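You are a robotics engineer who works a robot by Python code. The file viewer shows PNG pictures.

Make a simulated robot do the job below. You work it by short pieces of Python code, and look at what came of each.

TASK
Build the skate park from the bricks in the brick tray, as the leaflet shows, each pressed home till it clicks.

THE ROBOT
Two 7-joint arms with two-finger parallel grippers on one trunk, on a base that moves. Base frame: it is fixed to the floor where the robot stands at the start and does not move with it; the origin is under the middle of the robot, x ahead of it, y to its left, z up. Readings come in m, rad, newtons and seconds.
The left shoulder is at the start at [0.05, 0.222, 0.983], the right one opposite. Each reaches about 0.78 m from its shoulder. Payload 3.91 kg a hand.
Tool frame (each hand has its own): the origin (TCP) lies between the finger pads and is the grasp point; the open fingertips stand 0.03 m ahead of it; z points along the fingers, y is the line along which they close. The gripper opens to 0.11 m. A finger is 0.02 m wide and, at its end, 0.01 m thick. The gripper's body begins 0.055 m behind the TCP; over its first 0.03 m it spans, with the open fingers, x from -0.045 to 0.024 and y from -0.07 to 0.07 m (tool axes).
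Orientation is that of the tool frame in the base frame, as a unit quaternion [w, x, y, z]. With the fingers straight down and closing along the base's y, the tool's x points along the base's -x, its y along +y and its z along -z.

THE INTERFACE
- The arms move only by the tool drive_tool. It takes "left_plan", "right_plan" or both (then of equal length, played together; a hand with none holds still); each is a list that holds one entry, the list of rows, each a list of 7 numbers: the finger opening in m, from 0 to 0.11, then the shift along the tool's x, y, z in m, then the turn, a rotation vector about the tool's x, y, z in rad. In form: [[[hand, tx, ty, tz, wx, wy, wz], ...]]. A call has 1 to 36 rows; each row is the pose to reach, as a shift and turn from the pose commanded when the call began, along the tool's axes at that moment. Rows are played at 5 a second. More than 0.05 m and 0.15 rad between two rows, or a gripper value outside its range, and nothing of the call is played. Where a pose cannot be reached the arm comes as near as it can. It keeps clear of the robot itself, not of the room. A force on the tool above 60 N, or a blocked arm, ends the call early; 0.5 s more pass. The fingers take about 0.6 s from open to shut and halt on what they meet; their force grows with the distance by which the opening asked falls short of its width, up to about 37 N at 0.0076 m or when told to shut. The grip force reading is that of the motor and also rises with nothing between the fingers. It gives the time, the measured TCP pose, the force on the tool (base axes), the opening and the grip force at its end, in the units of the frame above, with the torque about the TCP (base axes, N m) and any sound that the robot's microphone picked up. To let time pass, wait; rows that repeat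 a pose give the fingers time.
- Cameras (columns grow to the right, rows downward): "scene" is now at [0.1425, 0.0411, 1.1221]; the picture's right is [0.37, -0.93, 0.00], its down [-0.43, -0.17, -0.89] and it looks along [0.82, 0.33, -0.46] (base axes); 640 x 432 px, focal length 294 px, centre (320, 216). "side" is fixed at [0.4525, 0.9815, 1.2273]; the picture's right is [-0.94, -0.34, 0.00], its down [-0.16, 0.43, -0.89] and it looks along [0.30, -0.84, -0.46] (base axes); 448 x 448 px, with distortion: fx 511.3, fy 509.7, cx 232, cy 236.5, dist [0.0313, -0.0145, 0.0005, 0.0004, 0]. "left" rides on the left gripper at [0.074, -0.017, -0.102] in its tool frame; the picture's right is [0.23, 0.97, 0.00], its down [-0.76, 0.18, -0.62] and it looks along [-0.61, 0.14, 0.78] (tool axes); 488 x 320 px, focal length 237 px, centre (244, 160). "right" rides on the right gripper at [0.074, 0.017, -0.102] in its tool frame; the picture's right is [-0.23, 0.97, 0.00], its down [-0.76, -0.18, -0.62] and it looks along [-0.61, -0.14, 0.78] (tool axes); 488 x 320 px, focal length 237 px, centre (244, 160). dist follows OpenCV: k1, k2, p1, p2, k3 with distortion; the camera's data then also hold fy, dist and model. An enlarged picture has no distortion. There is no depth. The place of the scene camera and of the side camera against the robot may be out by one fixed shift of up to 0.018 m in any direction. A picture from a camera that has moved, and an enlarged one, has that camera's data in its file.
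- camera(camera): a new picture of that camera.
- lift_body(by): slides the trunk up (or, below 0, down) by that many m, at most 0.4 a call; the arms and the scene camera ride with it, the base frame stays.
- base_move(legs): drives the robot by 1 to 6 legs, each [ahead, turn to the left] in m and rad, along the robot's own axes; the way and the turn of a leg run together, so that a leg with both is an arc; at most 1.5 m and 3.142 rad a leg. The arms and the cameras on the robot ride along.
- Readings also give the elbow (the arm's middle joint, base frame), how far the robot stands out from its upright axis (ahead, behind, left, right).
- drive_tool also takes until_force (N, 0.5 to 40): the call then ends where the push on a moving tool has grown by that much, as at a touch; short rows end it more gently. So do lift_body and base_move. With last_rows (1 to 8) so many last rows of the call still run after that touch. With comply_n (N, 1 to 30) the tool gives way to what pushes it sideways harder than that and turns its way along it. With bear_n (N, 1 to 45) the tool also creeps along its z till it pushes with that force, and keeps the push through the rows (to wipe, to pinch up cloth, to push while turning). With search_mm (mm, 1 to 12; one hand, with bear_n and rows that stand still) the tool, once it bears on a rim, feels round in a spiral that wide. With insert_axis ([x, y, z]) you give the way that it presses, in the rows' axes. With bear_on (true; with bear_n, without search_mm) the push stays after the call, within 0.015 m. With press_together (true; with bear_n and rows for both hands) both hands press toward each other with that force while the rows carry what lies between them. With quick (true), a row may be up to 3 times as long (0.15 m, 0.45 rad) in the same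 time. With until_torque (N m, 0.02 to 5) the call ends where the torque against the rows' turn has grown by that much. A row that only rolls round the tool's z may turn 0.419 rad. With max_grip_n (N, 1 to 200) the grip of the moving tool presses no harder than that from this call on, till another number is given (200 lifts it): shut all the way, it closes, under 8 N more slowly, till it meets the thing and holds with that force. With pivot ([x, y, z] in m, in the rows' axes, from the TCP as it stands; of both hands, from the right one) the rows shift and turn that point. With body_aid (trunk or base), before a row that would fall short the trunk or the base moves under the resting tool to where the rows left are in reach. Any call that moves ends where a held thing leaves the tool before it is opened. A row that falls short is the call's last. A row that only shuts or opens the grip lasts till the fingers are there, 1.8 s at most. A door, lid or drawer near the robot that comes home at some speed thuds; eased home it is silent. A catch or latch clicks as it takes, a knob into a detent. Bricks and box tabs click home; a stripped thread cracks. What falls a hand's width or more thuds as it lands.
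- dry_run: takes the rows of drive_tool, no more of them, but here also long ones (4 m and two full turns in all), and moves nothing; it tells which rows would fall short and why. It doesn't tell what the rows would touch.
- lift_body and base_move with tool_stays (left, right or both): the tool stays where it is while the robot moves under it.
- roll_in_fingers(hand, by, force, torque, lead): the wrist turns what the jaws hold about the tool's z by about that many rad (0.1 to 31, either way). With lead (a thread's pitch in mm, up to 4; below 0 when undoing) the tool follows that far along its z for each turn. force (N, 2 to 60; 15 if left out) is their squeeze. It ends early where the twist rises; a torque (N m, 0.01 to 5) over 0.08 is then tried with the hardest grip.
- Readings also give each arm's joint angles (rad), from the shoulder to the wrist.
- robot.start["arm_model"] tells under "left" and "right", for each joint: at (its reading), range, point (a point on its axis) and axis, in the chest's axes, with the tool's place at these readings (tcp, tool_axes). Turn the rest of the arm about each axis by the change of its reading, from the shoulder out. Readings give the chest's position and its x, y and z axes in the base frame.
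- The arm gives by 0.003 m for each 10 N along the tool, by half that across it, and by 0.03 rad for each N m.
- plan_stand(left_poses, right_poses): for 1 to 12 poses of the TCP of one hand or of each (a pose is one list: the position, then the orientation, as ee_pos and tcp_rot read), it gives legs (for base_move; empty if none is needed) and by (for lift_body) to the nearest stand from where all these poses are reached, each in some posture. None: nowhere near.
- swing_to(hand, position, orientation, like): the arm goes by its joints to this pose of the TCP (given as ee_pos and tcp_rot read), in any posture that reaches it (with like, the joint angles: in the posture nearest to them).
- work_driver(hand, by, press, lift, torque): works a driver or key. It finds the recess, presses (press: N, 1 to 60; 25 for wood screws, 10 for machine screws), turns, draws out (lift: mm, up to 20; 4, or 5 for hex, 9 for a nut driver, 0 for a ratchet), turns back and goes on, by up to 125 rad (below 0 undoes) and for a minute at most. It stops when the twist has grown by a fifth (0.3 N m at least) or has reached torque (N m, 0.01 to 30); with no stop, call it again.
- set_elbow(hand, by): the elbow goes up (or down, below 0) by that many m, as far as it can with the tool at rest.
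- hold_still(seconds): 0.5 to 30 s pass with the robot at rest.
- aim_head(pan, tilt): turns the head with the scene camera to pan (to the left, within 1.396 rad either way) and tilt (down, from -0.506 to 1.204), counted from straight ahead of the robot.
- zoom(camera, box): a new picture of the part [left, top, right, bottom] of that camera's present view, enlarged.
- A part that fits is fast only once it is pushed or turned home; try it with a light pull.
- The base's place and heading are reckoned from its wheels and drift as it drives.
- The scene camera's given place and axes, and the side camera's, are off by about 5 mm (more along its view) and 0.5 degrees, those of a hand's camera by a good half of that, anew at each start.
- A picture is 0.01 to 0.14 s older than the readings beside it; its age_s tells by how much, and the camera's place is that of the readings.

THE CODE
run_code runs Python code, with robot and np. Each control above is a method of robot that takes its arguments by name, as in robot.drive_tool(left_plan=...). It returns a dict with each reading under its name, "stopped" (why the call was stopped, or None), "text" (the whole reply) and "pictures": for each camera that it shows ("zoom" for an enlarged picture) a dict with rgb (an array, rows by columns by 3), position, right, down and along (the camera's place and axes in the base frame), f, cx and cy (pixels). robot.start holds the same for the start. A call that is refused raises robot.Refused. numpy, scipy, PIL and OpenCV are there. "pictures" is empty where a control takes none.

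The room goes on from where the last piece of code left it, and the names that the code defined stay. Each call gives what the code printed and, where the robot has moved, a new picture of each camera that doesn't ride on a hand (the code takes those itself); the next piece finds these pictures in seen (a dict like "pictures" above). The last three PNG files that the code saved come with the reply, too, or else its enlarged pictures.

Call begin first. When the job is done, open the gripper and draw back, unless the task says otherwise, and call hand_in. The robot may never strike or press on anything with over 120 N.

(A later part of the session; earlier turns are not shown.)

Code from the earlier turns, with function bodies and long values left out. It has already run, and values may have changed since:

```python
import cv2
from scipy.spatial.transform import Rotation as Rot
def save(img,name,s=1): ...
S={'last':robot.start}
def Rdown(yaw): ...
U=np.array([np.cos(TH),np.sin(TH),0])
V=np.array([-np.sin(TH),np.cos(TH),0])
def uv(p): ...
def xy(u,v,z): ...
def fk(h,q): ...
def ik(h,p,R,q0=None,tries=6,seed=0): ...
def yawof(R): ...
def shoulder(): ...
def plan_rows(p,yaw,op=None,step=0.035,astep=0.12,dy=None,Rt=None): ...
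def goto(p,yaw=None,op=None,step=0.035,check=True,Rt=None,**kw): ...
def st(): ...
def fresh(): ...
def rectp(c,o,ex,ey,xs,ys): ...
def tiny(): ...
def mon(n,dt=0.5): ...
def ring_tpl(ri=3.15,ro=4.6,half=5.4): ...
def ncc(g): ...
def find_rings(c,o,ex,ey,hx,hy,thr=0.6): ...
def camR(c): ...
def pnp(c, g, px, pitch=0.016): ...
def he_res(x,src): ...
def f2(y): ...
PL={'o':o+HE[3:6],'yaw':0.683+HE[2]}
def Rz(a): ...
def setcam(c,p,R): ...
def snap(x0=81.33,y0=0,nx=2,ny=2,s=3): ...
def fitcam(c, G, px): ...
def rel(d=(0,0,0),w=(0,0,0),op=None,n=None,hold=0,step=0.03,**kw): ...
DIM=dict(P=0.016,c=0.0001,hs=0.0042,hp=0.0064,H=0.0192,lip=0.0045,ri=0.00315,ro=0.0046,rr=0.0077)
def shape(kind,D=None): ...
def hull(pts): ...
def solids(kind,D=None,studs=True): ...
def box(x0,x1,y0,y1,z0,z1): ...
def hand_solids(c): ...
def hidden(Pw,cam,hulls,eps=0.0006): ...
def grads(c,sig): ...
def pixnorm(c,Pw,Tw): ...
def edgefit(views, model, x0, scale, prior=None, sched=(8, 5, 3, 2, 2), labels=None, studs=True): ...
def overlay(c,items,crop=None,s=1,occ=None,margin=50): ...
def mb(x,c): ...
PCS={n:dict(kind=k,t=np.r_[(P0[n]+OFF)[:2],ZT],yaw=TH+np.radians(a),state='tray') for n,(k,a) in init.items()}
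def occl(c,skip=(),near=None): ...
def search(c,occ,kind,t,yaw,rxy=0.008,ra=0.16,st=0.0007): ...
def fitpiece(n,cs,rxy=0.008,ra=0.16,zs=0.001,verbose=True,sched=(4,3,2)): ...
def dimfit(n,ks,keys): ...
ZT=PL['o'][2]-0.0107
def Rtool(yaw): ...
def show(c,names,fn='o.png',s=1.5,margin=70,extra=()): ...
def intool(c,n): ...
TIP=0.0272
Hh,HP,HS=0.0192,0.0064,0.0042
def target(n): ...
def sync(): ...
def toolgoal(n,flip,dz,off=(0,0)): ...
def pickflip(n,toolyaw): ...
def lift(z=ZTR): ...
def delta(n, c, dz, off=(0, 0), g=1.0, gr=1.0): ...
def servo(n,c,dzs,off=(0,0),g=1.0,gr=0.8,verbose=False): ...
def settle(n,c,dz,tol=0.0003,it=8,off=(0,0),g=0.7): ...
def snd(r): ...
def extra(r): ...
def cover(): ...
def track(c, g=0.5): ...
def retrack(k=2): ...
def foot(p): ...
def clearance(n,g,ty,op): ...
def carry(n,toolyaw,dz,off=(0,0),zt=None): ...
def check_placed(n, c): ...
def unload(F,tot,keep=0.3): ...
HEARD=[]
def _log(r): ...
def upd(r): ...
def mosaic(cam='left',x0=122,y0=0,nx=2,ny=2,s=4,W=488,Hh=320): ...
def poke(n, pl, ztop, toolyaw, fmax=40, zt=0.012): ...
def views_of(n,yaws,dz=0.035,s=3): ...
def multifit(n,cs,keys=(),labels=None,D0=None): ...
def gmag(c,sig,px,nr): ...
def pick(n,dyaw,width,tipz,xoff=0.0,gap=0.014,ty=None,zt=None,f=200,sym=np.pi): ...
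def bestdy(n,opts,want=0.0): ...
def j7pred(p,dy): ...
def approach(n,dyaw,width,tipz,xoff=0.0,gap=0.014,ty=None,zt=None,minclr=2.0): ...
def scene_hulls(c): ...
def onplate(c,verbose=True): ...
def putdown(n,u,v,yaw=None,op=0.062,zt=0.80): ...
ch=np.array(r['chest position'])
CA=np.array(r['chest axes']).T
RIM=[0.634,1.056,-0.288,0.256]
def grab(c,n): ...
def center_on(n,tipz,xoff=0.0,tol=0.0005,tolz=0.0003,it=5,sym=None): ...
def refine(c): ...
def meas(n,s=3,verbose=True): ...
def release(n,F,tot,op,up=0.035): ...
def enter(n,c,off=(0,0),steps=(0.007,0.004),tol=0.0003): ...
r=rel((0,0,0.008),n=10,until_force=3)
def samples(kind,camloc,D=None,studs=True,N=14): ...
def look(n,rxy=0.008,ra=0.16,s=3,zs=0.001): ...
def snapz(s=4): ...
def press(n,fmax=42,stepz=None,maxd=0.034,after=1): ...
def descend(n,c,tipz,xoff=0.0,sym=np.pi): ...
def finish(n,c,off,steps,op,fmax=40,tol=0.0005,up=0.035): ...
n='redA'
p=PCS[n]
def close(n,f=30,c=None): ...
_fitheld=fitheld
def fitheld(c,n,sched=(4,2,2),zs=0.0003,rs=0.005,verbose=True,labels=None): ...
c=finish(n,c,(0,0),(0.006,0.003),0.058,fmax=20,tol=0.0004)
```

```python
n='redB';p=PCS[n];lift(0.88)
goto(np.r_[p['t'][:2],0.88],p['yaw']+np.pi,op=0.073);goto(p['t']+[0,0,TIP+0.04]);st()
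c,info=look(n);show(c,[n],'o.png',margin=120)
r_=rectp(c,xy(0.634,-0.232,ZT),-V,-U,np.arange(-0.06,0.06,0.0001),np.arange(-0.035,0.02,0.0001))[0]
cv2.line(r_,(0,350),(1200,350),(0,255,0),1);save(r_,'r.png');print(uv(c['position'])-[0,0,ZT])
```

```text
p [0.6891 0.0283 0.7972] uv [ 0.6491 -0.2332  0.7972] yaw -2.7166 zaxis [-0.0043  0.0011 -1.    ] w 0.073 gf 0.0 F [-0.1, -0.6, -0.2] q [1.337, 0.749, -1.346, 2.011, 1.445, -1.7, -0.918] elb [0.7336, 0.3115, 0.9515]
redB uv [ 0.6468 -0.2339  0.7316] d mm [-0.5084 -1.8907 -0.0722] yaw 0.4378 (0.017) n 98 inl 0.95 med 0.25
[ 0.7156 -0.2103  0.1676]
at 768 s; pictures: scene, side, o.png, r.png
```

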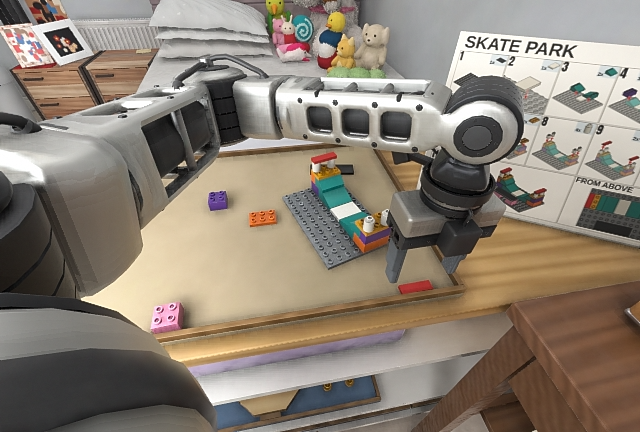

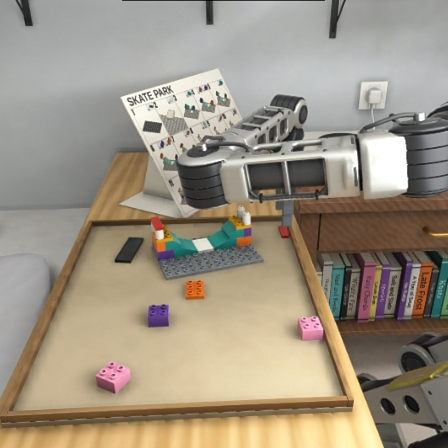

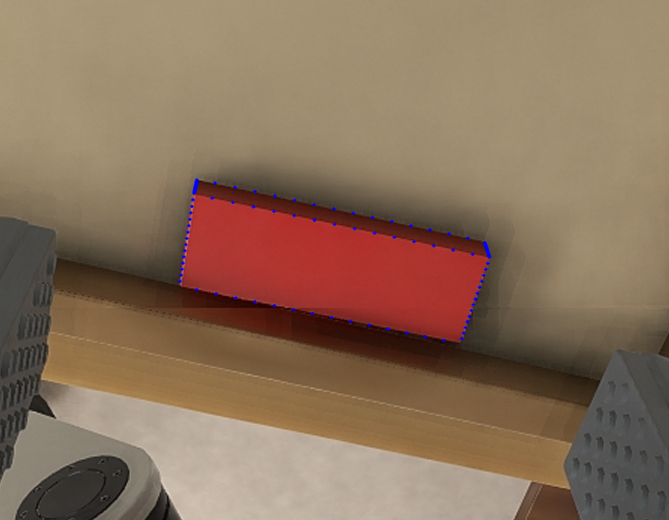

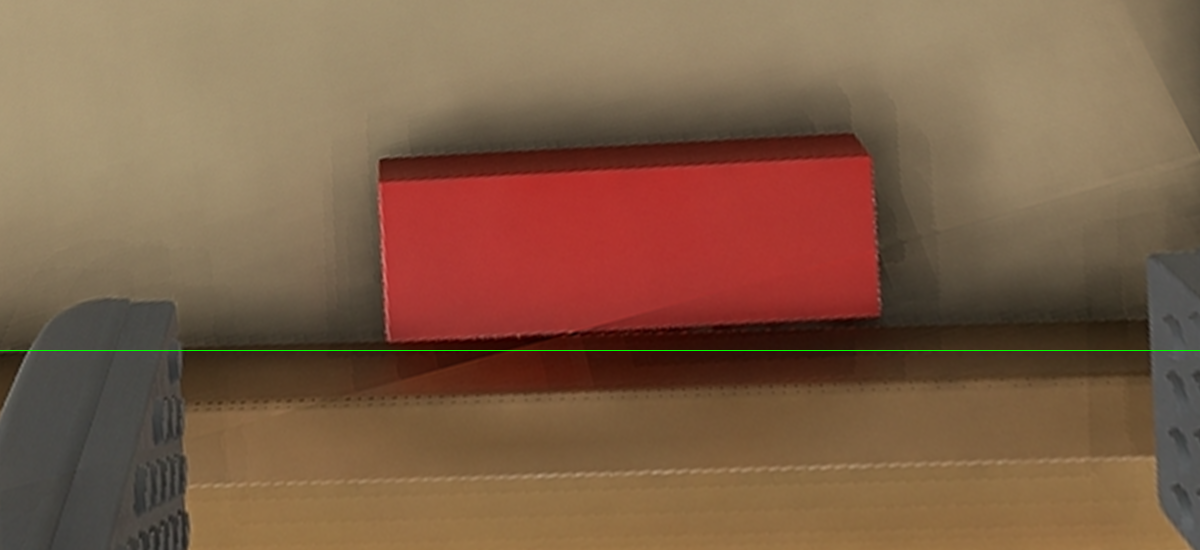

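```python
RIM[0]=0.635
c=approach(n,np.pi,0.048,0.0022,xoff=0.0038,zt=0.79,gap=0.012)
c=descend(n,c,0.0024,xoff=0.0038);c=close(n,200,c)
# depth from this tile's outline reads about 0.5 mm long (seen on the first red tile)
p['th0']=p['th0']+np.array([0.00028,0,-0.0005]);p['th']=p['th0'].copy()
c=carry(n,PL['yaw']+np.pi,HS+0.012,zt=0.88);show(c,[n,'round3','round4'],'o.png',margin=70,s=2)
```

```text
redB uv [ 0.6466 -0.2339  0.7308] d mm [-0.1957 -0.0439 -0.8532] yaw 0.4356 (-0.002) n 98 inl 0.96 med 0.25
clearance [('rim', 2.8), ('xorpl', 216.3), ('pinkB', 283.8)]
redB uv [ 0.6463 -0.234   0.7316] d mm [-0.2585 -0.1912 -0.0852] yaw 0.4356 (0.000) n 98 inl 0.87 med 0.37
redB uv [ 0.6465 -0.2334  0.7317] d mm [0.0005 0.6105 0.0352] yaw 0.4363 (0.001) n 98 inl 0.84 med 0.33
 err mm [ 0.7614 -0.4185 -0.8173] mrad [-0.623   1.6577  5.0084]
redB uv [ 0.6464 -0.2334  0.7316] d mm [-0.0744 -0.0505 -0.1126] yaw 0.4368 (0.001) n 98 inl 0.81 med 0.41
 err mm [ 0.7754 -0.3503 -0.5646] mrad [-0.705   1.7444  4.4424]
redB uv [ 0.6465 -0.2335  0.7317] d mm [0.0778 0.0206 0.0011] yaw 0.4361 (-0.001) n 98 inl 0.80 med 0.35
 err mm [ 0.8485 -0.3035 -0.5779] mrad [-1.6806  1.5284  5.1547]
redB uv [ 0.647  -0.2341  0.7316] d mm [ 0.6538 -0.4201 -0.1003] yaw 0.4351 (-0.001) n 98 inl 0.80 med 0.40
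 err mm [-0.1368 -0.4049  0.4957] mrad [-1.665   2.474   5.1334]
redB uv [ 0.6464 -0.2329  0.7311] d mm [-0.972   0.9444 -0.6468] yaw 0.4351 (0.000) n 98 inl 0.78 med 0.43
 err mm [-0.651   0.5033  0.6551] mrad [0.1257 1.9978 6.5124]
redB uv [ 0.6464 -0.2328  0.7317] d mm [-0.0017  0.0037  0.0021] yaw 0.4353 (0.000) n 98 inl 0.81 med 0.41
width 0.0469 37.6 [-0.3, -0.2, 0.0] []
 held redB [-4.5614  0.1    30.2607] rot since grab [ 0.6054 -0.2297 -2.6127] inl 0.79 med 0.22 n 42
[] 0.0469
p [0.757  0.0967 0.8487] uv [ 0.7377 -0.1954  0.8487] yaw -2.4348 zaxis [ 0.007  -0.0017 -1.    ] w 0.0469 gf 36.9 F [-0.4, 0.6, -0.2] q [1.454, 0.991, -1.306, 1.948, 1.567, -1.751, -0.918] elb [0.7231, 0.3793, 0.9877]
plate: n 14 rms 0.09 dp mm [ 2.3048  0.4308 -0.3467] dr mrad [ 1.6447  5.9417 -0.0626]
 held redB [-4.3322  0.1    29.7636] rot since grab [ 0.289   0.4915 -1.148 ] inl 0.60 med 0.59 n 42
 refine (array([ 0.3146,  0.0174, -0.2296, -1.3764,  4.3905, -1.0014]), 0.9572953736654805, 840)
 OFFSET (plate axes) mm [ 0.3184 -1.6649 16.8761] mrad [-0.941  -7.7432  0.4661] F [-0.4, 0.6, -0.2]
 OFFSET (plate axes) mm [ 0.3325 -1.6602 16.8874] mrad [-1.0441 -7.6682  0.4188] F [-0.4, 0.6, -0.2]
at 779 s; pictures: scene, side, o.png
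```

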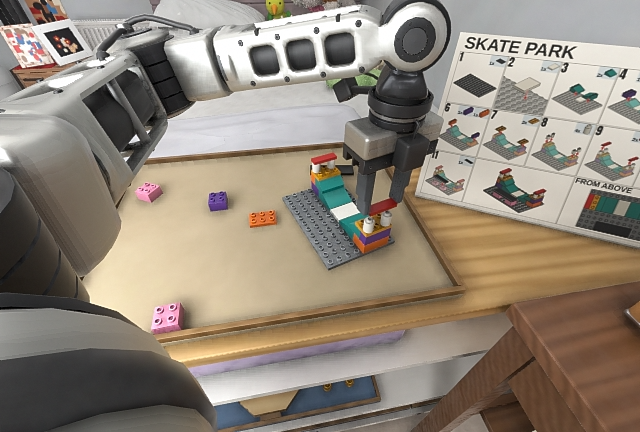

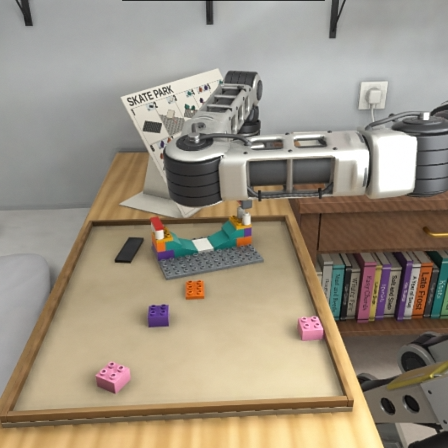

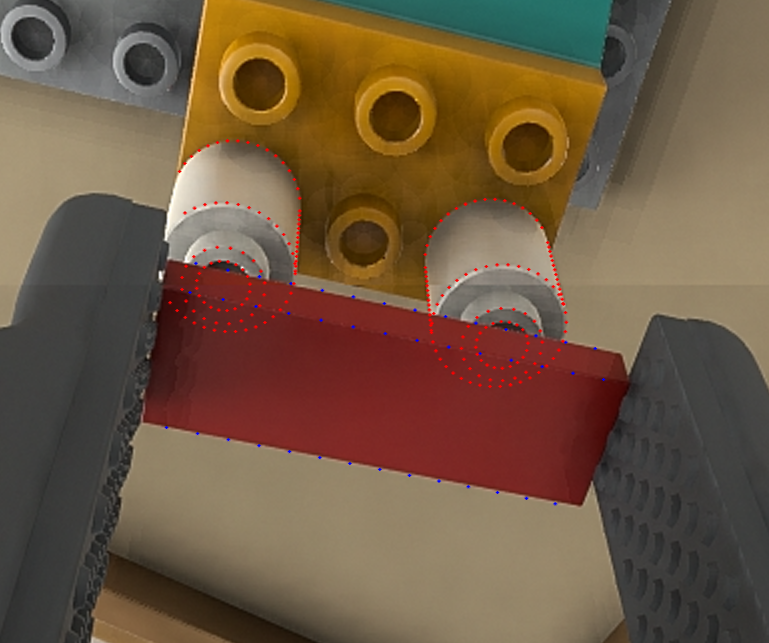

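```python
c=finish(n,c,(0,0),(0.006,0.003),0.058,fmax=20,tol=0.0004);show(c,[n],'o.png',margin=90,s=2)
```

```text
OFFSET (plate axes) mm [-0.9285  0.5393 10.3577] mrad [3.412  0.5877 0.0528] F [-0.2, 0.9, 0.1]
 OFFSET (plate axes) mm [0.2374 0.2433 8.31  ] mrad [ 3.0401  0.6639 -0.1238] F [0.2, -0.2, 0.5]
 OFFSET (plate axes) mm [-0.0757 -0.6485  6.1894] mrad [ 2.697   0.6108 -0.4387] F [0.2, -0.4, 1.0]
 OFFSET (plate axes) mm [0.3239 0.1421 6.9101] mrad [2.7554 0.2702 0.3169] F [-0.4, -1.2, 0.5]
 OFFSET (plate axes) mm [-0.1425 -0.8066  5.262 ] mrad [ 2.4978  0.6559 -0.3203] F [0.0, 0.0, 0.0]
 OFFSET (plate axes) mm [-0.8338 -0.3789  5.1743] mrad [ 2.5252  0.3482 -0.0478] F [0.0, 0.8, 0.1]
 OFFSET (plate axes) mm [0.2706 0.1278 5.135 ] mrad [ 2.9261  0.5451 -0.2192] F [0.1, -0.6, -0.3]
STOP stopped in row 8 (left hand): the force on the tool changed by as much as was asked; the commanded pose now lies on the row's line, as far along as the tool got
[]
plate: n 14 rms 0.12 dp mm [ 0.0022  0.1203 -0.3503] dr mrad [ 2.266   4.627  -4.1924]
 held redB [-4.1877  0.1    29.7633] rot since grab [ 0.2195 -0.0146 -0.7014] inl 0.76 med 0.35 n 42
 refine (array([ 0.2726, -0.0038, -0.2861, -1.3627,  5.2265, -1.1895]), 0.9429280397022333, 804)
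 OFFSET (plate axes) mm [-0.0312 -0.0216  2.7031] mrad [ 1.9257  0.6972 -4.3224] F [0.9, -0.8, -0.6]
  press 2 mm F [-0.21  0.67  5.03] z 0.8355 [-0.03, 0.02, -0.03] []
  press 4 mm F [1.65 0.63 4.65] z 0.8314 [0.02, -0.04, -0.04] []
   *** heard: click
  press 6 mm F [1.33 0.62 6.72] z 0.8314 [0.02, -0.02, -0.02] ['heard: click']
  press 8 mm F [ 1.72  0.85 10.09] z 0.8314 [0.03, 0.04, -0.08] []
 OFFSET (plate axes) mm [-0.0734 -0.0038 -0.0545] mrad [-0.007  -1.5342 -4.0801] F [1.8, 0.1, 10.8]
  unloaded [0.3  0.06 0.01] []
  opened [] [-0.5, -0.2, 0.0]
 placed redB mm [-0.5397 -0.2228 -1.0002] mrad [1.1728 7.6764 1.4757] inl 0.98 n 98
plate uv [ 0.8106 -0.1435  0.7424] yaw 0.7113
at 793 s; pictures: scene, side, o.png
```

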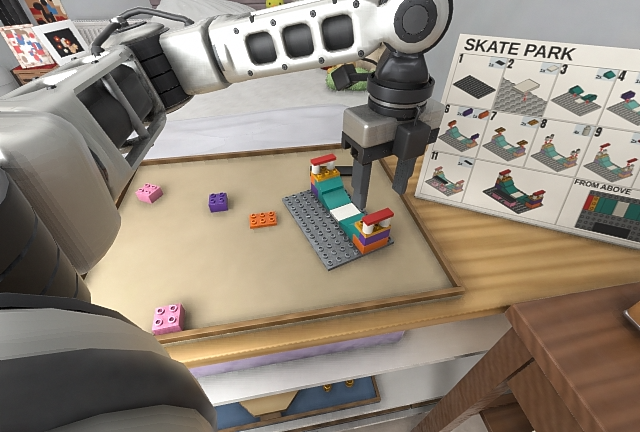

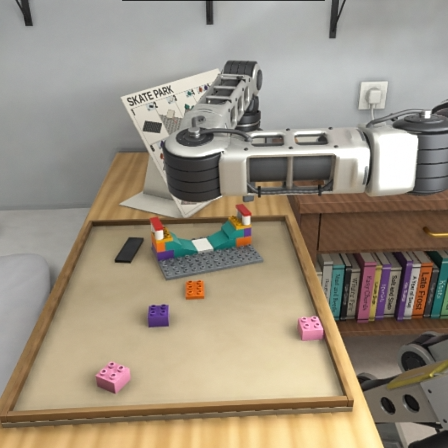

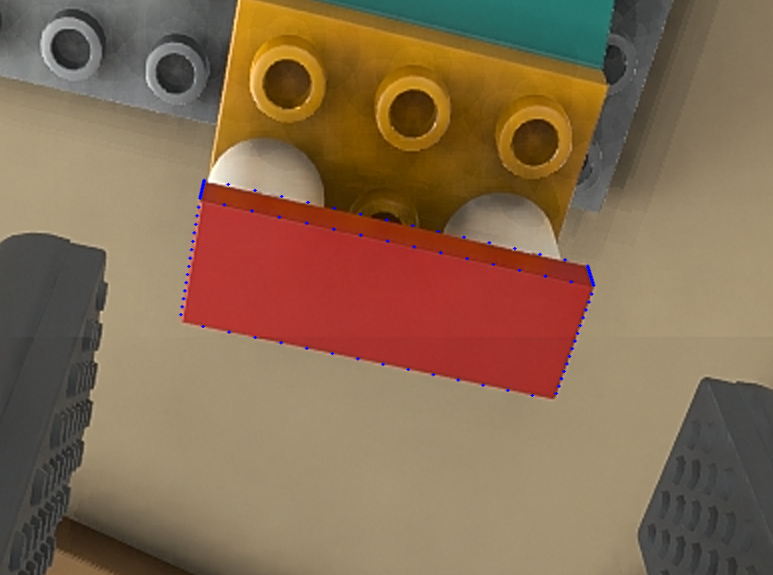

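```python
n='pinkA';p=PCS[n]
dy=bestdy(n,[0,np.pi/2,np.pi,-np.pi/2],0.8);print(dy,clearance(n,p['t'],p['yaw']+dy,0.046))
lift(0.88)
c=approach(n,dy,0.032,0.008,zt=0.88);c=descend(n,c,0.008);c=close(n,200,c);st()
c=carry(n,PL['yaw'],HS+0.012,zt=0.87);show(c,[n],'o.png',margin=170)
```

```text
-1.5707963267948966 [('rim', 19.6), ('xpur22', 88.2), ('xorpl', 177.3)]
pinkA uv [0.931  0.203  0.7318] d mm [0.0703 0.3332 0.0567] yaw 1.4478 (0.004) n 285 inl 0.89 med 0.26
clearance [('rim', 19.3), ('xpur22', 88.5), ('xorpl', 177.7)]
pinkA uv [0.9314 0.203  0.7316] d mm [ 0.4233  0.0767 -0.0796] yaw 1.4461 (-0.002) n 252 inl 0.83 med 0.26
pinkA uv [0.9306 0.2029 0.7312] d mm [-0.7084 -0.3887 -0.4721] yaw 1.4460 (-0.000) n 250 inl 0.81 med 0.28
 err mm [-0.8009 -0.8172  0.7107] mrad [-4.5059 -5.2267  1.6984]
pinkA uv [0.9318 0.2029 0.7311] d mm [ 1.1061  0.4696 -0.6058] yaw 1.4462 (0.000) n 253 inl 0.82 med 0.27
 err mm [0.5482 0.0856 0.0232] mrad [-3.8768 -4.3264  1.9931]
pinkA uv [0.9318 0.2029 0.7317] d mm [ 0.0204  0.0037 -0.0297] yaw 1.4463 (0.000) n 252 inl 0.83 med 0.27
width 0.0306 37.8 [-0.2, 0.3, 0.1] []
 held pinkA [ 0.0619  0.1377 34.9121] rot since grab [ -0.3586  -6.1227 -11.952 ] inl 0.86 med 0.30 n 229
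[] 0.0306
p [0.7871 0.539  0.7788] uv [0.9321 0.203  0.7788] yaw -0.1221 zaxis [-0.0042 -0.0037 -1.    ] w 0.0306 gf 36.6 F [-0.3, 0.0, 0.3] q [1.37, 2.002, -1.564, 1.606, 1.653, -1.398, 0.04] elb [0.5042, 0.5634, 1.0196]
p [0.7989 0.2297 0.7877] uv [ 0.8266 -0.088   0.7877] yaw 0.6897 zaxis [-0.0024 -0.0051 -1.    ] w 0.0306 gf 36.7 F [-0.1, -0.3, -0.8] q [1.152, 1.388, -1.187, 1.962, 1.494, -1.571, 1.817] elb [0.6584, 0.4819, 0.98]
plate: n 17 rms 0.10 dp mm [-0.4605 -0.4155 -0.3463] dr mrad [ 2.0218  2.266  -1.5593]
 held pinkA [ 0.1879  0.1554 34.5543] rot since grab [ 0.5734 -8.4025 -9.815 ] inl 0.85 med 0.25 n 232
 refine (array([ 0.0901, -0.0741, -0.0455,  1.2065,  2.1726,  0.2699]), 0.9388297872340425, 747)
 OFFSET (plate axes) mm [-0.3276  0.3662 14.9738] mrad [  0.8913  -9.2808 -13.3664] F [-0.1, -0.3, -0.8]
 OFFSET (plate axes) mm [-0.3363  0.3625 14.9895] mrad [  0.8865  -9.3532 -13.0961] F [-0.1, -0.3, -0.8]
at 809 s; pictures: scene, side, o.png
```

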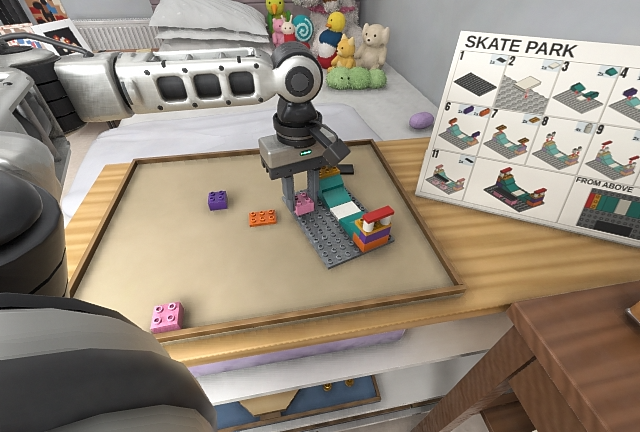

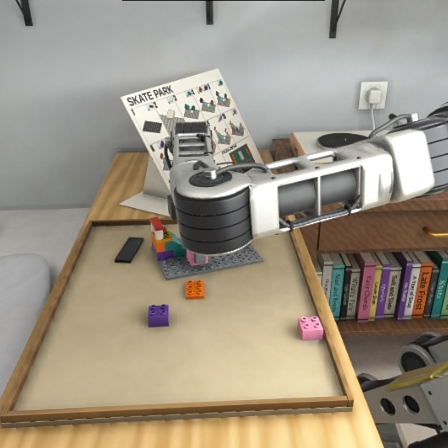

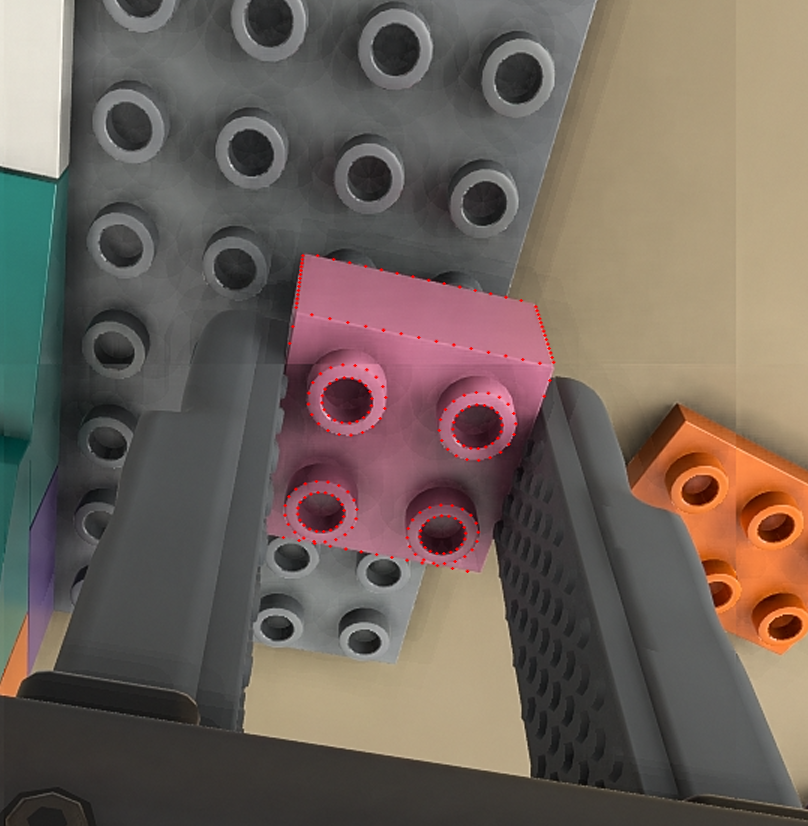

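```python
c=finish(n,c,(0,0),(0.007,0.003),0.042,fmax=32);show(c,[n],'o.png',margin=170)
n='pinkB';p=PCS[n];print(uv(p['t']),p['yaw'])
r=S['last'];ch=np.array(r['chest position']);CA=np.array(r['chest axes']).T;print(ch,r['trunk travel left (down, up)'])
for dth,dzt in ((0,0.15),(0,0.2),(0,0.24),(0.5,0.0),(0.5,0.1),(0.7,0)):
    for z in (0.766,0.82):
        g=np.r_[p['t'][:2],z];C2=Rz(dth)@CA
        q,e=ik('left',C2.T@(g-ch-[0,0,dzt]),C2.T@Rdown(p['yaw']),q0=[1.3,2.0,-1.85,2.07,1.4,-1.05,1.2],tries=1);print(dth,dzt,z,q,round(e,4),uv(ch+[0,0,dzt]+C2@fk('left',q)[2][3]))
```

```text
OFFSET (plate axes) mm [-0.375   0.2627 12.0987] mrad [ 4.0222 -1.2487 -4.5623] F [-0.2, -0.1, 0.6]
 OFFSET (plate axes) mm [ 0.3339 -0.1237  7.4724] mrad [ 4.2925 -1.5526 -4.3468] F [-0.5, 0.3, -0.2]
 OFFSET (plate axes) mm [ 0.519  -0.1033  4.8541] mrad [ 4.9269 -1.439  -4.5915] F [0.6, -0.5, 0.1]
 OFFSET (plate axes) mm [-0.0778 -0.933   4.5465] mrad [ 4.9073 -2.1799 -4.9719] F [0.3, 0.6, 0.6]
 OFFSET (plate axes) mm [ 0.6995 -0.2157  4.7528] mrad [ 4.3344 -1.8895 -4.1457] F [0.0, -0.3, -1.3]
 OFFSET (plate axes) mm [-0.3639  0.2687  4.7039] mrad [ 4.6308 -2.4308 -4.6372] F [0.3, 0.5, 0.0]
STOP stopped in row 6 (left hand): the force on the tool changed by as much as was asked; the commanded pose now lies on the row's line, as far along as the tool got
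[]
plate: n 15 rms 0.15 dp mm [-0.8708  0.487  -0.0346] dr mrad [ 0.681   3.648  -1.7894]
 held pinkA [ 0.1729  0.1494 34.5365] rot since grab [ 0.5623 -9.2917 -9.749 ] inl 0.85 med 0.26 n 232
 refine (array([ 0.0659, -0.0584, -0.0652,  0.8945,  2.4713,  0.4977]), 0.9412587412587412, 711)
 OFFSET (plate axes) mm [-0.8233 -0.5201  4.4277] mrad [ 5.2029 -2.0179 -4.7282] F [0.5, 0.0, 0.1]
Traceback (most recent call last):
  File "code91", line 2, in <module>
    c=finish(n,c,(0,0),(0.007,0.003),0.042,fmax=32);show(c,[n],'o.png',margin=170)
  File "code81", line 9, in finish
    assert np.abs(c['e'][:2]).max()<0.0005 and c['e'][2]<0.004,'not entered'
           ^^^^^^^^^^^^^^^^^^^^^^^^^^^^^^^^^^^^^^^^^^^^^^^^^^^
AssertionError: not entered
at 814 s; pictures: scene, side, 3010_zoom.png, 3011_zoom.png, 3012_zoom.png
```

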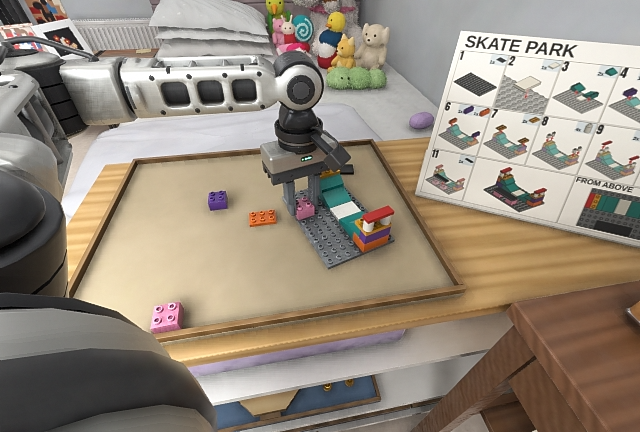

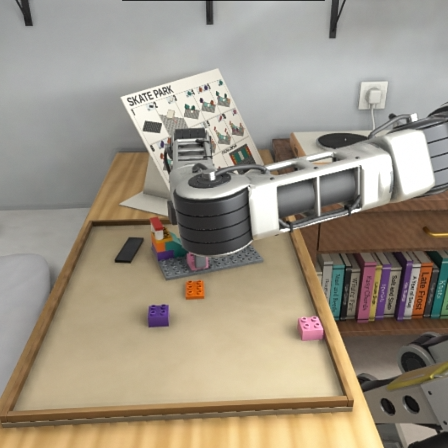

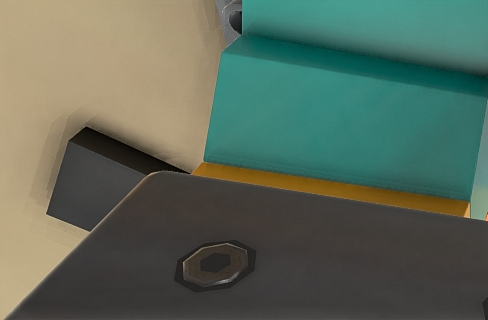

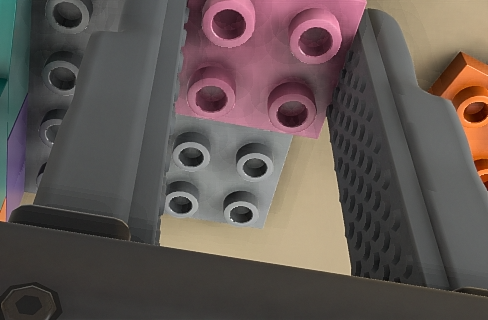

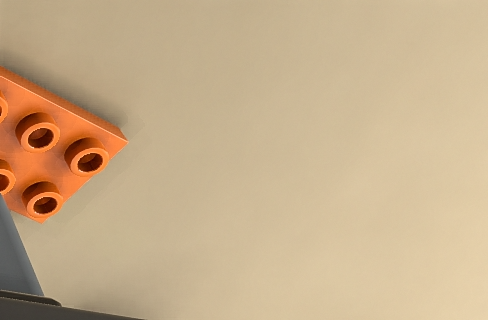

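```python
def entered(c): return np.abs(c['e'][:2]).max()<0.0005 and c['e'][2]<0.004
def finish(n,c,off,steps,op,fmax=40,tol=0.0005,up=0.035):
    h0=len(HEARD)
    if steps: c=enter(n,c,off=off,steps=steps,tol=tol)
    for k in range(4):
        if entered(c):break
        d,w=delta(n,dict(c,er=c['er']*0),HS+0.0012,(0,0),0.7,0);rel(d,w,n=2);c=meas(n,verbose=False)
        c=settle(n,c,HS+0.0008,tol=0.00035,g=0.55)
        r=rel(c['R'].T@[0,0,-0.006],n=10,until_force=4);c=meas(n,verbose=False)
    pre=len(HEARD)-h0;S['c']=c
    assert entered(c),'not entered'
    k,F,tot=press(n,fmax=fmax if not pre else 6);c=meas(n,verbose=False);S['F'],S['tot']=F,tot
    assert len(HEARD)>h0,'no click'
    return release(n,F,tot,op,up)
c=meas(n);c=finish(n,c,(0,0),(),0.042,fmax=32);show(c,[n],'o.png',margin=170)
n='pinkB';p=PCS[n];print(uv(p['t']),p['yaw'])
r=S['last'];ch=np.array(r['chest position']);CA=np.array(r['chest axes']).T;print(ch,r['trunk travel left (down, up)'])
for dth,dzt in ((0,0.15),(0,0.2),(0,0.24),(0.5,0.0),(0.5,0.1),(0.7,0)):
    for z in (0.766,0.82):
        g=np.r_[p['t'][:2],z];C2=Rz(dth)@CA
        q,e=ik('left',C2.T@(g-ch-[0,0,dzt]),C2.T@Rdown(p['yaw']),q0=[1.3,2.0,-1.85,2.07,1.4,-1.05,1.2],tries=1);print(dth,dzt,z,q,round(e,4),uv(ch+[0,0,dzt]+C2@fk('left',q)[2][3]))
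```

```text
plate: n 15 rms 0.15 dp mm [-0.8709  0.487  -0.0349] dr mrad [ 0.6817  3.6342 -1.7948]
 held pinkA [ 0.1734  0.1507 34.5403] rot since grab [ 0.5732 -9.2319 -9.7996] inl 0.86 med 0.26 n 233
 refine (array([ 0.0642, -0.0594, -0.063 ,  0.8631,  2.5664,  0.4954]), 0.9384615384615385, 711)
 OFFSET (plate axes) mm [-0.8221 -0.5191  4.4214] mrad [ 5.1463 -2.0615 -4.6802] F [0.5, 0.0, 0.1]
 OFFSET (plate axes) mm [0.6297 0.3775 5.1945] mrad [ 4.6856 -1.2694 -5.2709] F [-0.2, 0.2, -0.2]
 OFFSET (plate axes) mm [0.8741 0.3355 5.3935] mrad [ 4.329  -1.336   2.2903] F [0.1, -0.2, 0.0]
 OFFSET (plate axes) mm [-0.0268  0.7218  4.5399] mrad [ 4.9201 -2.248   4.0056] F [0.3, 0.6, -0.8]
 OFFSET (plate axes) mm [-0.5305 -0.1252  5.0372] mrad [ 4.5313 -2.1271  3.5121] F [-0.5, 0.3, 0.9]
 OFFSET (plate axes) mm [-0.599  -0.0958  5.3636] mrad [ 4.6113 -1.7174  3.4861] F [-0.1, -0.8, -0.2]
 OFFSET (plate axes) mm [-0.369   0.0673  4.3915] mrad [ 4.7797 -2.462   2.9546] F [0.7, -0.4, -0.2]
 OFFSET (plate axes) mm [-0.5576 -0.042   5.1867] mrad [ 4.6942 -1.6044  2.7494] F [0.3, 0.8, 0.0]
 OFFSET (plate axes) mm [-0.4722 -0.0097  5.2631] mrad [ 4.4228 -2.0262  2.1048] F [-0.1, 0.3, -0.5]
 OFFSET (plate axes) mm [0.1694 0.9368 4.3499] mrad [ 4.7827 -1.9198  2.7495] F [0.1, -0.1, 1.2]
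STOP stopped in row 6 (left hand): the force on the tool changed by as much as was asked; the commanded pose now lies on the row's line, as far along as the tool got
 OFFSET (plate axes) mm [ 0.1505 -0.0705  3.2905] mrad [ 1.3978 -2.452   0.1912] F [0.2, -0.9, -0.1]
  press 4 mm F [0.74 1.4  8.44] z 0.7748 [0.07, -0.03, -0.02] []
   *** heard: click
  press 8 mm F [0.07 1.75 8.77] z 0.7739 [0.09, 0.0, -0.05] ['heard: click']
  press 10 mm F [ 0.49  1.79 12.27] z 0.7739 [0.04, 0.02, -0.07] []
 OFFSET (plate axes) mm [ 0.1164 -0.0939  0.0374] mrad [-1.6095 -1.9369  0.513 ] F [0.2, 2.7, 12.1]
  unloaded [-0.45  0.36 -0.15] []
  opened [] [-0.3, 0.1, -0.3]
 placed pinkA mm [ 0.1509 -0.0116  0.0043] mrad [ 1.1763 -5.1609  3.617 ] inl 0.89 n 258
plate uv [ 0.8113 -0.1443  0.7424] yaw 0.7139
[0.6538 0.1095 0.7317] 0.5081730476396031
[0.2819 0.1148 1.0021] [-0.244, 0.239]
0 0.15 0.766 [ 0.3866  1.7261 -1.6385  2.4305  0.471  -0.7655  2.2824] 0.0 [0.7501 0.2696 1.1759]
0 0.15 0.82 [ 1.3381  2.0574 -2.2589  2.5133  0.8882 -0.9896  1.6871] 0.0127 [0.6622 0.3469 1.1687]
0 0.2 0.766 [-0.0691  1.5635 -1.2479  2.2699  0.3802 -0.7436  2.3568] 0.0 [0.7597 0.2568 1.1805]
0 0.2 0.82 [ 0.5592  1.744  -1.7903  2.4425  0.4979 -0.7805  2.2369] 0.0 [0.7441 0.2771 1.2269]
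0 0.24 0.766 [-0.1075  1.4364 -1.2222  2.1296  0.3617 -0.7295  2.3233] 0.0 [0.753  0.2574 1.1831]
0 0.24 0.82 [ 0.0051  1.6088 -1.3135  2.3166  0.3921 -0.7457  2.3604] 0.0 [0.7603 0.2569 1.2341]
0.5 0.0 0.766 [ 1.2749  1.3365 -1.4796  2.4984  1.3722 -1.5079  1.7396] 0.0 [0.6476 0.3972 0.978 ]
0.5 0.0 0.82 [ 1.6792  1.3461 -1.6471  2.5133  1.6103 -1.5691  1.7408] 0.0003 [0.6482 0.3978 1.0099]
0.5 0.1 0.766 [ 0.8876  1.2495 -1.473   2.3502  1.0222 -1.3388  1.73  ] 0.0 [0.647  0.3877 1.0323]
0.5 0.1 0.82 [ 1.0311  1.3043 -1.4236  2.4472  1.192  -1.4412  1.7318] 0.0 [0.6463 0.3945 1.0545]
0.7 0 0.766 [ 1.4978  1.0217 -1.6826  2.3352  1.4223 -1.4722  1.6975] 0.0 [0.6354 0.3958 0.9873]
0.7 0 0.82 [ 1.7286  1.0252 -1.7103  2.3501  1.6258 -1.5105  1.692 ] 0.0 [0.6336 0.3969 1.0263]
at 827 s; pictures: scene, side, o.png
```

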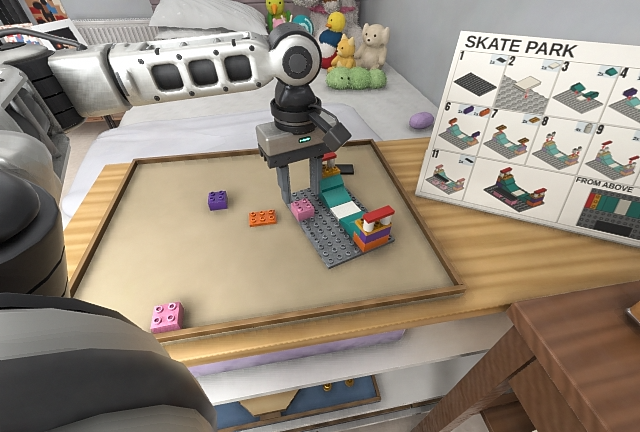

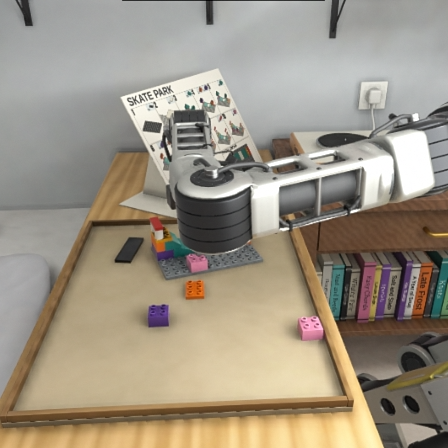

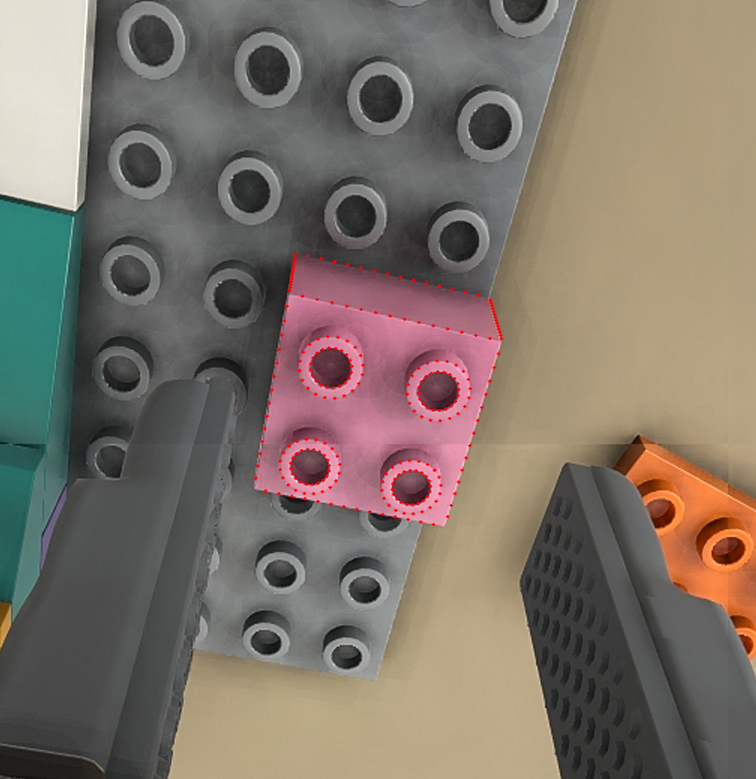

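```python
lift(0.89);goto(xy(0.80,-0.09,0.89),-0.5,op=0.06)
r=upd(robot.base_move(legs=[[0,0.65]]));print(extra(r),r['robot x, y, heading'],uv(np.array(r['chest position'])));st()
n='pinkB';p=PCS[n]
goto(np.r_[p['t'][:2]+0.02*U[:2],0.84],p['yaw']+np.pi,op=0.06);goto(p['t']+[0,0,TIP+0.04]);st()
c,info=look(n,rxy=0.012);show(c,[n],'o.png',margin=150)
r_=rectp(c,xy(0.628,0.11,ZT),-V,-U,np.arange(-0.06,0.06,0.0001),np.arange(-0.05,0.02,0.0001))[0]
cv2.line(r_,(0,500),(1200,500),(0,255,0),1);save(r_,'r.png')
```

```text
[] [0.2811, 0.1123, 0.06] [0.3043 0.0001 1.0021]
p [0.6176 0.4899 0.8898] uv [0.7566 0.2213 0.8898] yaw 0.1321 zaxis [-0.0097 -0.0047 -0.9999] w 0.0604 gf 0.0 F [0.2, 0.7, 0.5] q [1.279, 1.33, -0.962, 2.011, 1.658, -1.897, 0.744] elb [0.3822, 0.6295, 0.9904]
p [0.5639 0.3484 0.7993] uv [0.6536 0.1105 0.7993] yaw -2.6342 zaxis [ 0.0049 -0.0029 -1.    ] w 0.0604 gf 0.0 F [0.6, 0.6, -0.7] q [1.044, 1.086, -1.066, 2.41, 1.428, -1.759, -1.452] elb [0.438, 0.6027, 0.9367]
pinkB uv [0.6491 0.1076 0.7317] d mm [-3.602  -3.4823 -0.0063] yaw 0.4727 (-0.035) n 281 inl 0.97 med 0.20
at 839 s; pictures: scene, side, o.png, r.png
```

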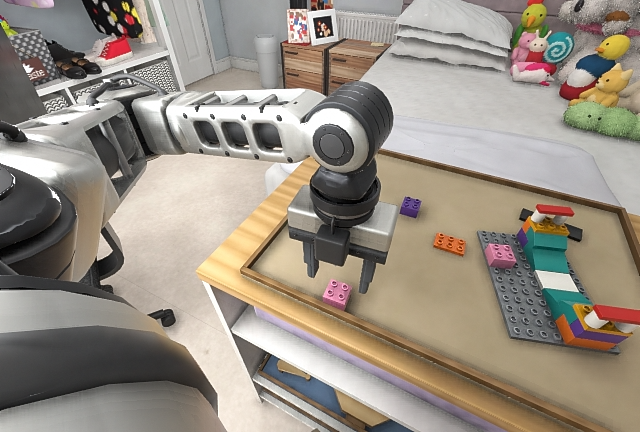

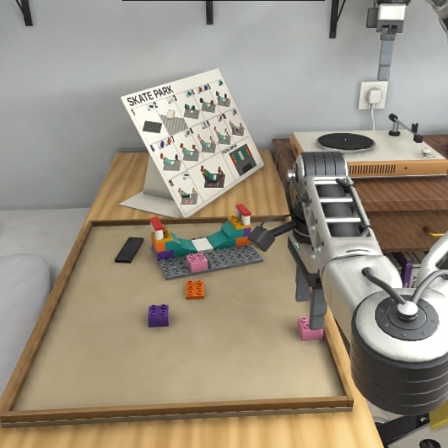

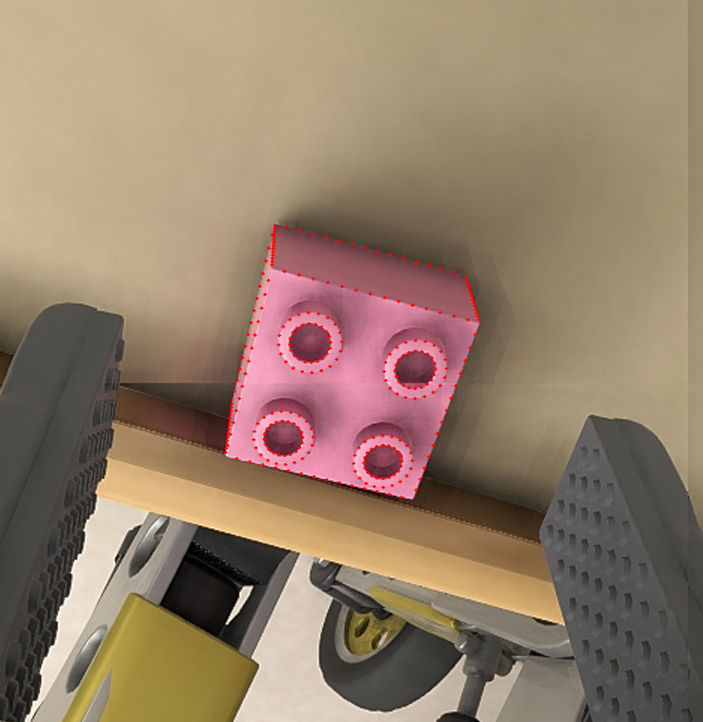

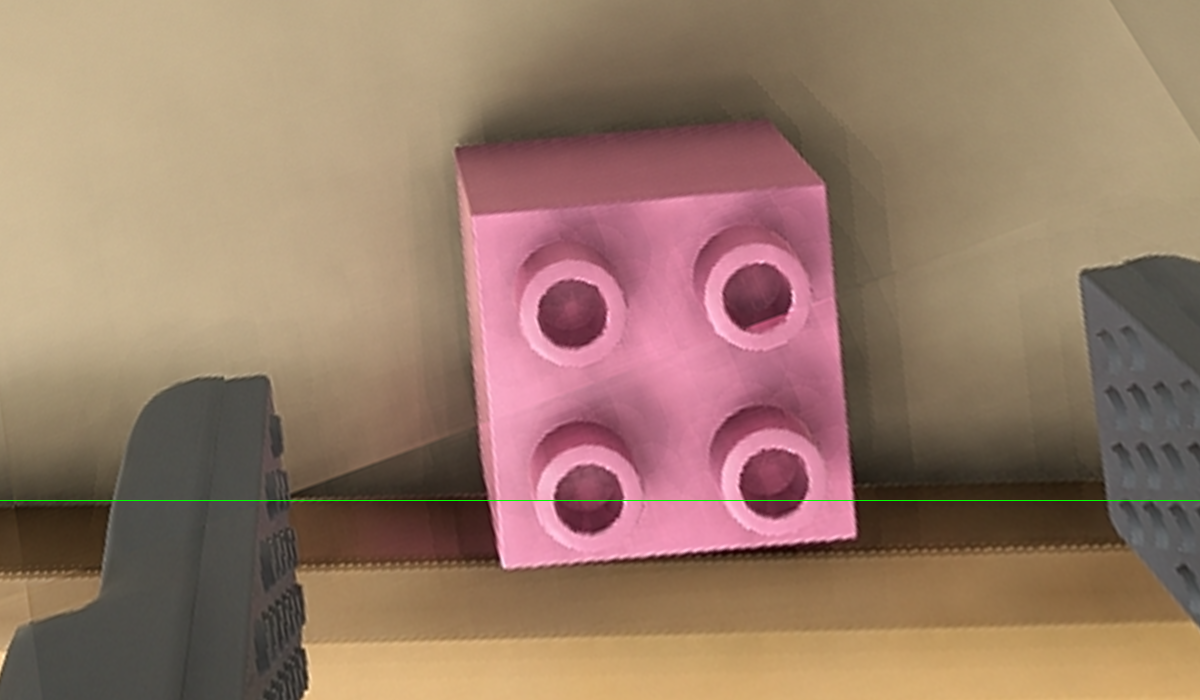

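```python
RIM[0]=0.628
c=approach(n,np.pi,0.032,0.008,zt=0.80);c=descend(n,c,0.008);c=close(n,200,c);st()
lift(0.84);goto(xy(0.72,0.04,0.86),-1.0)
c=carry(n,PL['yaw'],0.04,zt=0.87)
save(overlay(c,[(PCS[m]['kind'],PCS[m]['t'],Rz(PCS[m]['yaw']),(255,0,0)) for m in('pinkA','white','or23','yelB')],occ=scene_hulls(c)),'o.png')
```

```text
pinkB uv [0.6487 0.1075 0.7314] d mm [-0.3757 -0.219  -0.2652] yaw 0.4715 (-0.001) n 257 inl 0.91 med 0.20
clearance [('rim', 7.2), ('xorpl', 162.8), ('xpur22', 204.2)]
pinkB uv [0.6491 0.1064 0.7313] d mm [ 0.8151 -0.8384 -0.4037] yaw 0.4723 (0.001) n 251 inl 0.86 med 0.26
pinkB uv [0.6492 0.1061 0.7321] d mm [ 0.2201 -0.2411  0.3812] yaw 0.4750 (0.003) n 254 inl 0.79 med 0.27
 err mm [0.1828 0.002  1.3651] mrad [ 0.2913  7.7081 -7.7305]
pinkB uv [0.6501 0.1076 0.7319] d mm [0.2877 1.7047 0.2333] yaw 0.4749 (-0.000) n 252 inl 0.79 med 0.24
 err mm [ 0.0803 -0.1654  0.255 ] mrad [-0.986  -1.6559  1.3267]
pinkB uv [0.6501 0.1076 0.7317] d mm [0.0024 0.0042 0.0076] yaw 0.4749 (0.000) n 252 inl 0.80 med 0.24
width 0.0302 37.0 [0.1, 0.2, -0.2] []
 held pinkB [-0.0186  0.1309 35.4117] rot since grab [-1.4624 -3.6227  2.1389] inl 0.85 med 0.24 n 231
[] 0.0302
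p [0.5632 0.3428 0.7787] uv [0.6508 0.1055 0.7787] yaw -2.6652 zaxis [ 0.0015  0.0024 -1.    ] w 0.0302 gf 37.2 F [-0.4, 0.2, 0.6] q [1.038, 1.075, -1.138, 2.409, 1.372, -1.723, -1.468] elb [0.4394, 0.6005, 0.9305]
p [0.749  0.1863 0.8122] uv [ 0.764  -0.1094  0.8122] yaw 0.7112 zaxis [-0.0017 -0.007  -1.    ] w 0.0302 gf 37.2 F [0.3, 0.9, -0.2] q [1.436, 0.318, -1.401, 1.485, 1.436, -1.681, 1.794] elb [0.6004, 0.4333, 0.9707]
plate: n 18 rms 0.15 dp mm [ 0.1338  0.7829 -0.0671] dr mrad [4.6705 2.1452 5.8423]
 held pinkB [-0.0627  0.1541 35.4184] rot since grab [ 1.1032 -5.9315 -0.0064] inl 0.84 med 0.27 n 231
 refine (array([ 0.0809, -0.282 ,  0.206 ,  5.5934,  1.8827,  0.9159]), 0.9530892448512586, 869)
 OFFSET (plate axes) mm [ 0.2683  2.2265 38.5971] mrad [-5.12   -1.1046  2.6439] F [0.3, 0.9, -0.2]
 OFFSET (plate axes) mm [ 0.2471  2.2269 38.6306] mrad [-5.156  -1.4012  2.6092] F [0.3, 0.9, -0.2]
at 855 s; pictures: scene, side, o.png
```

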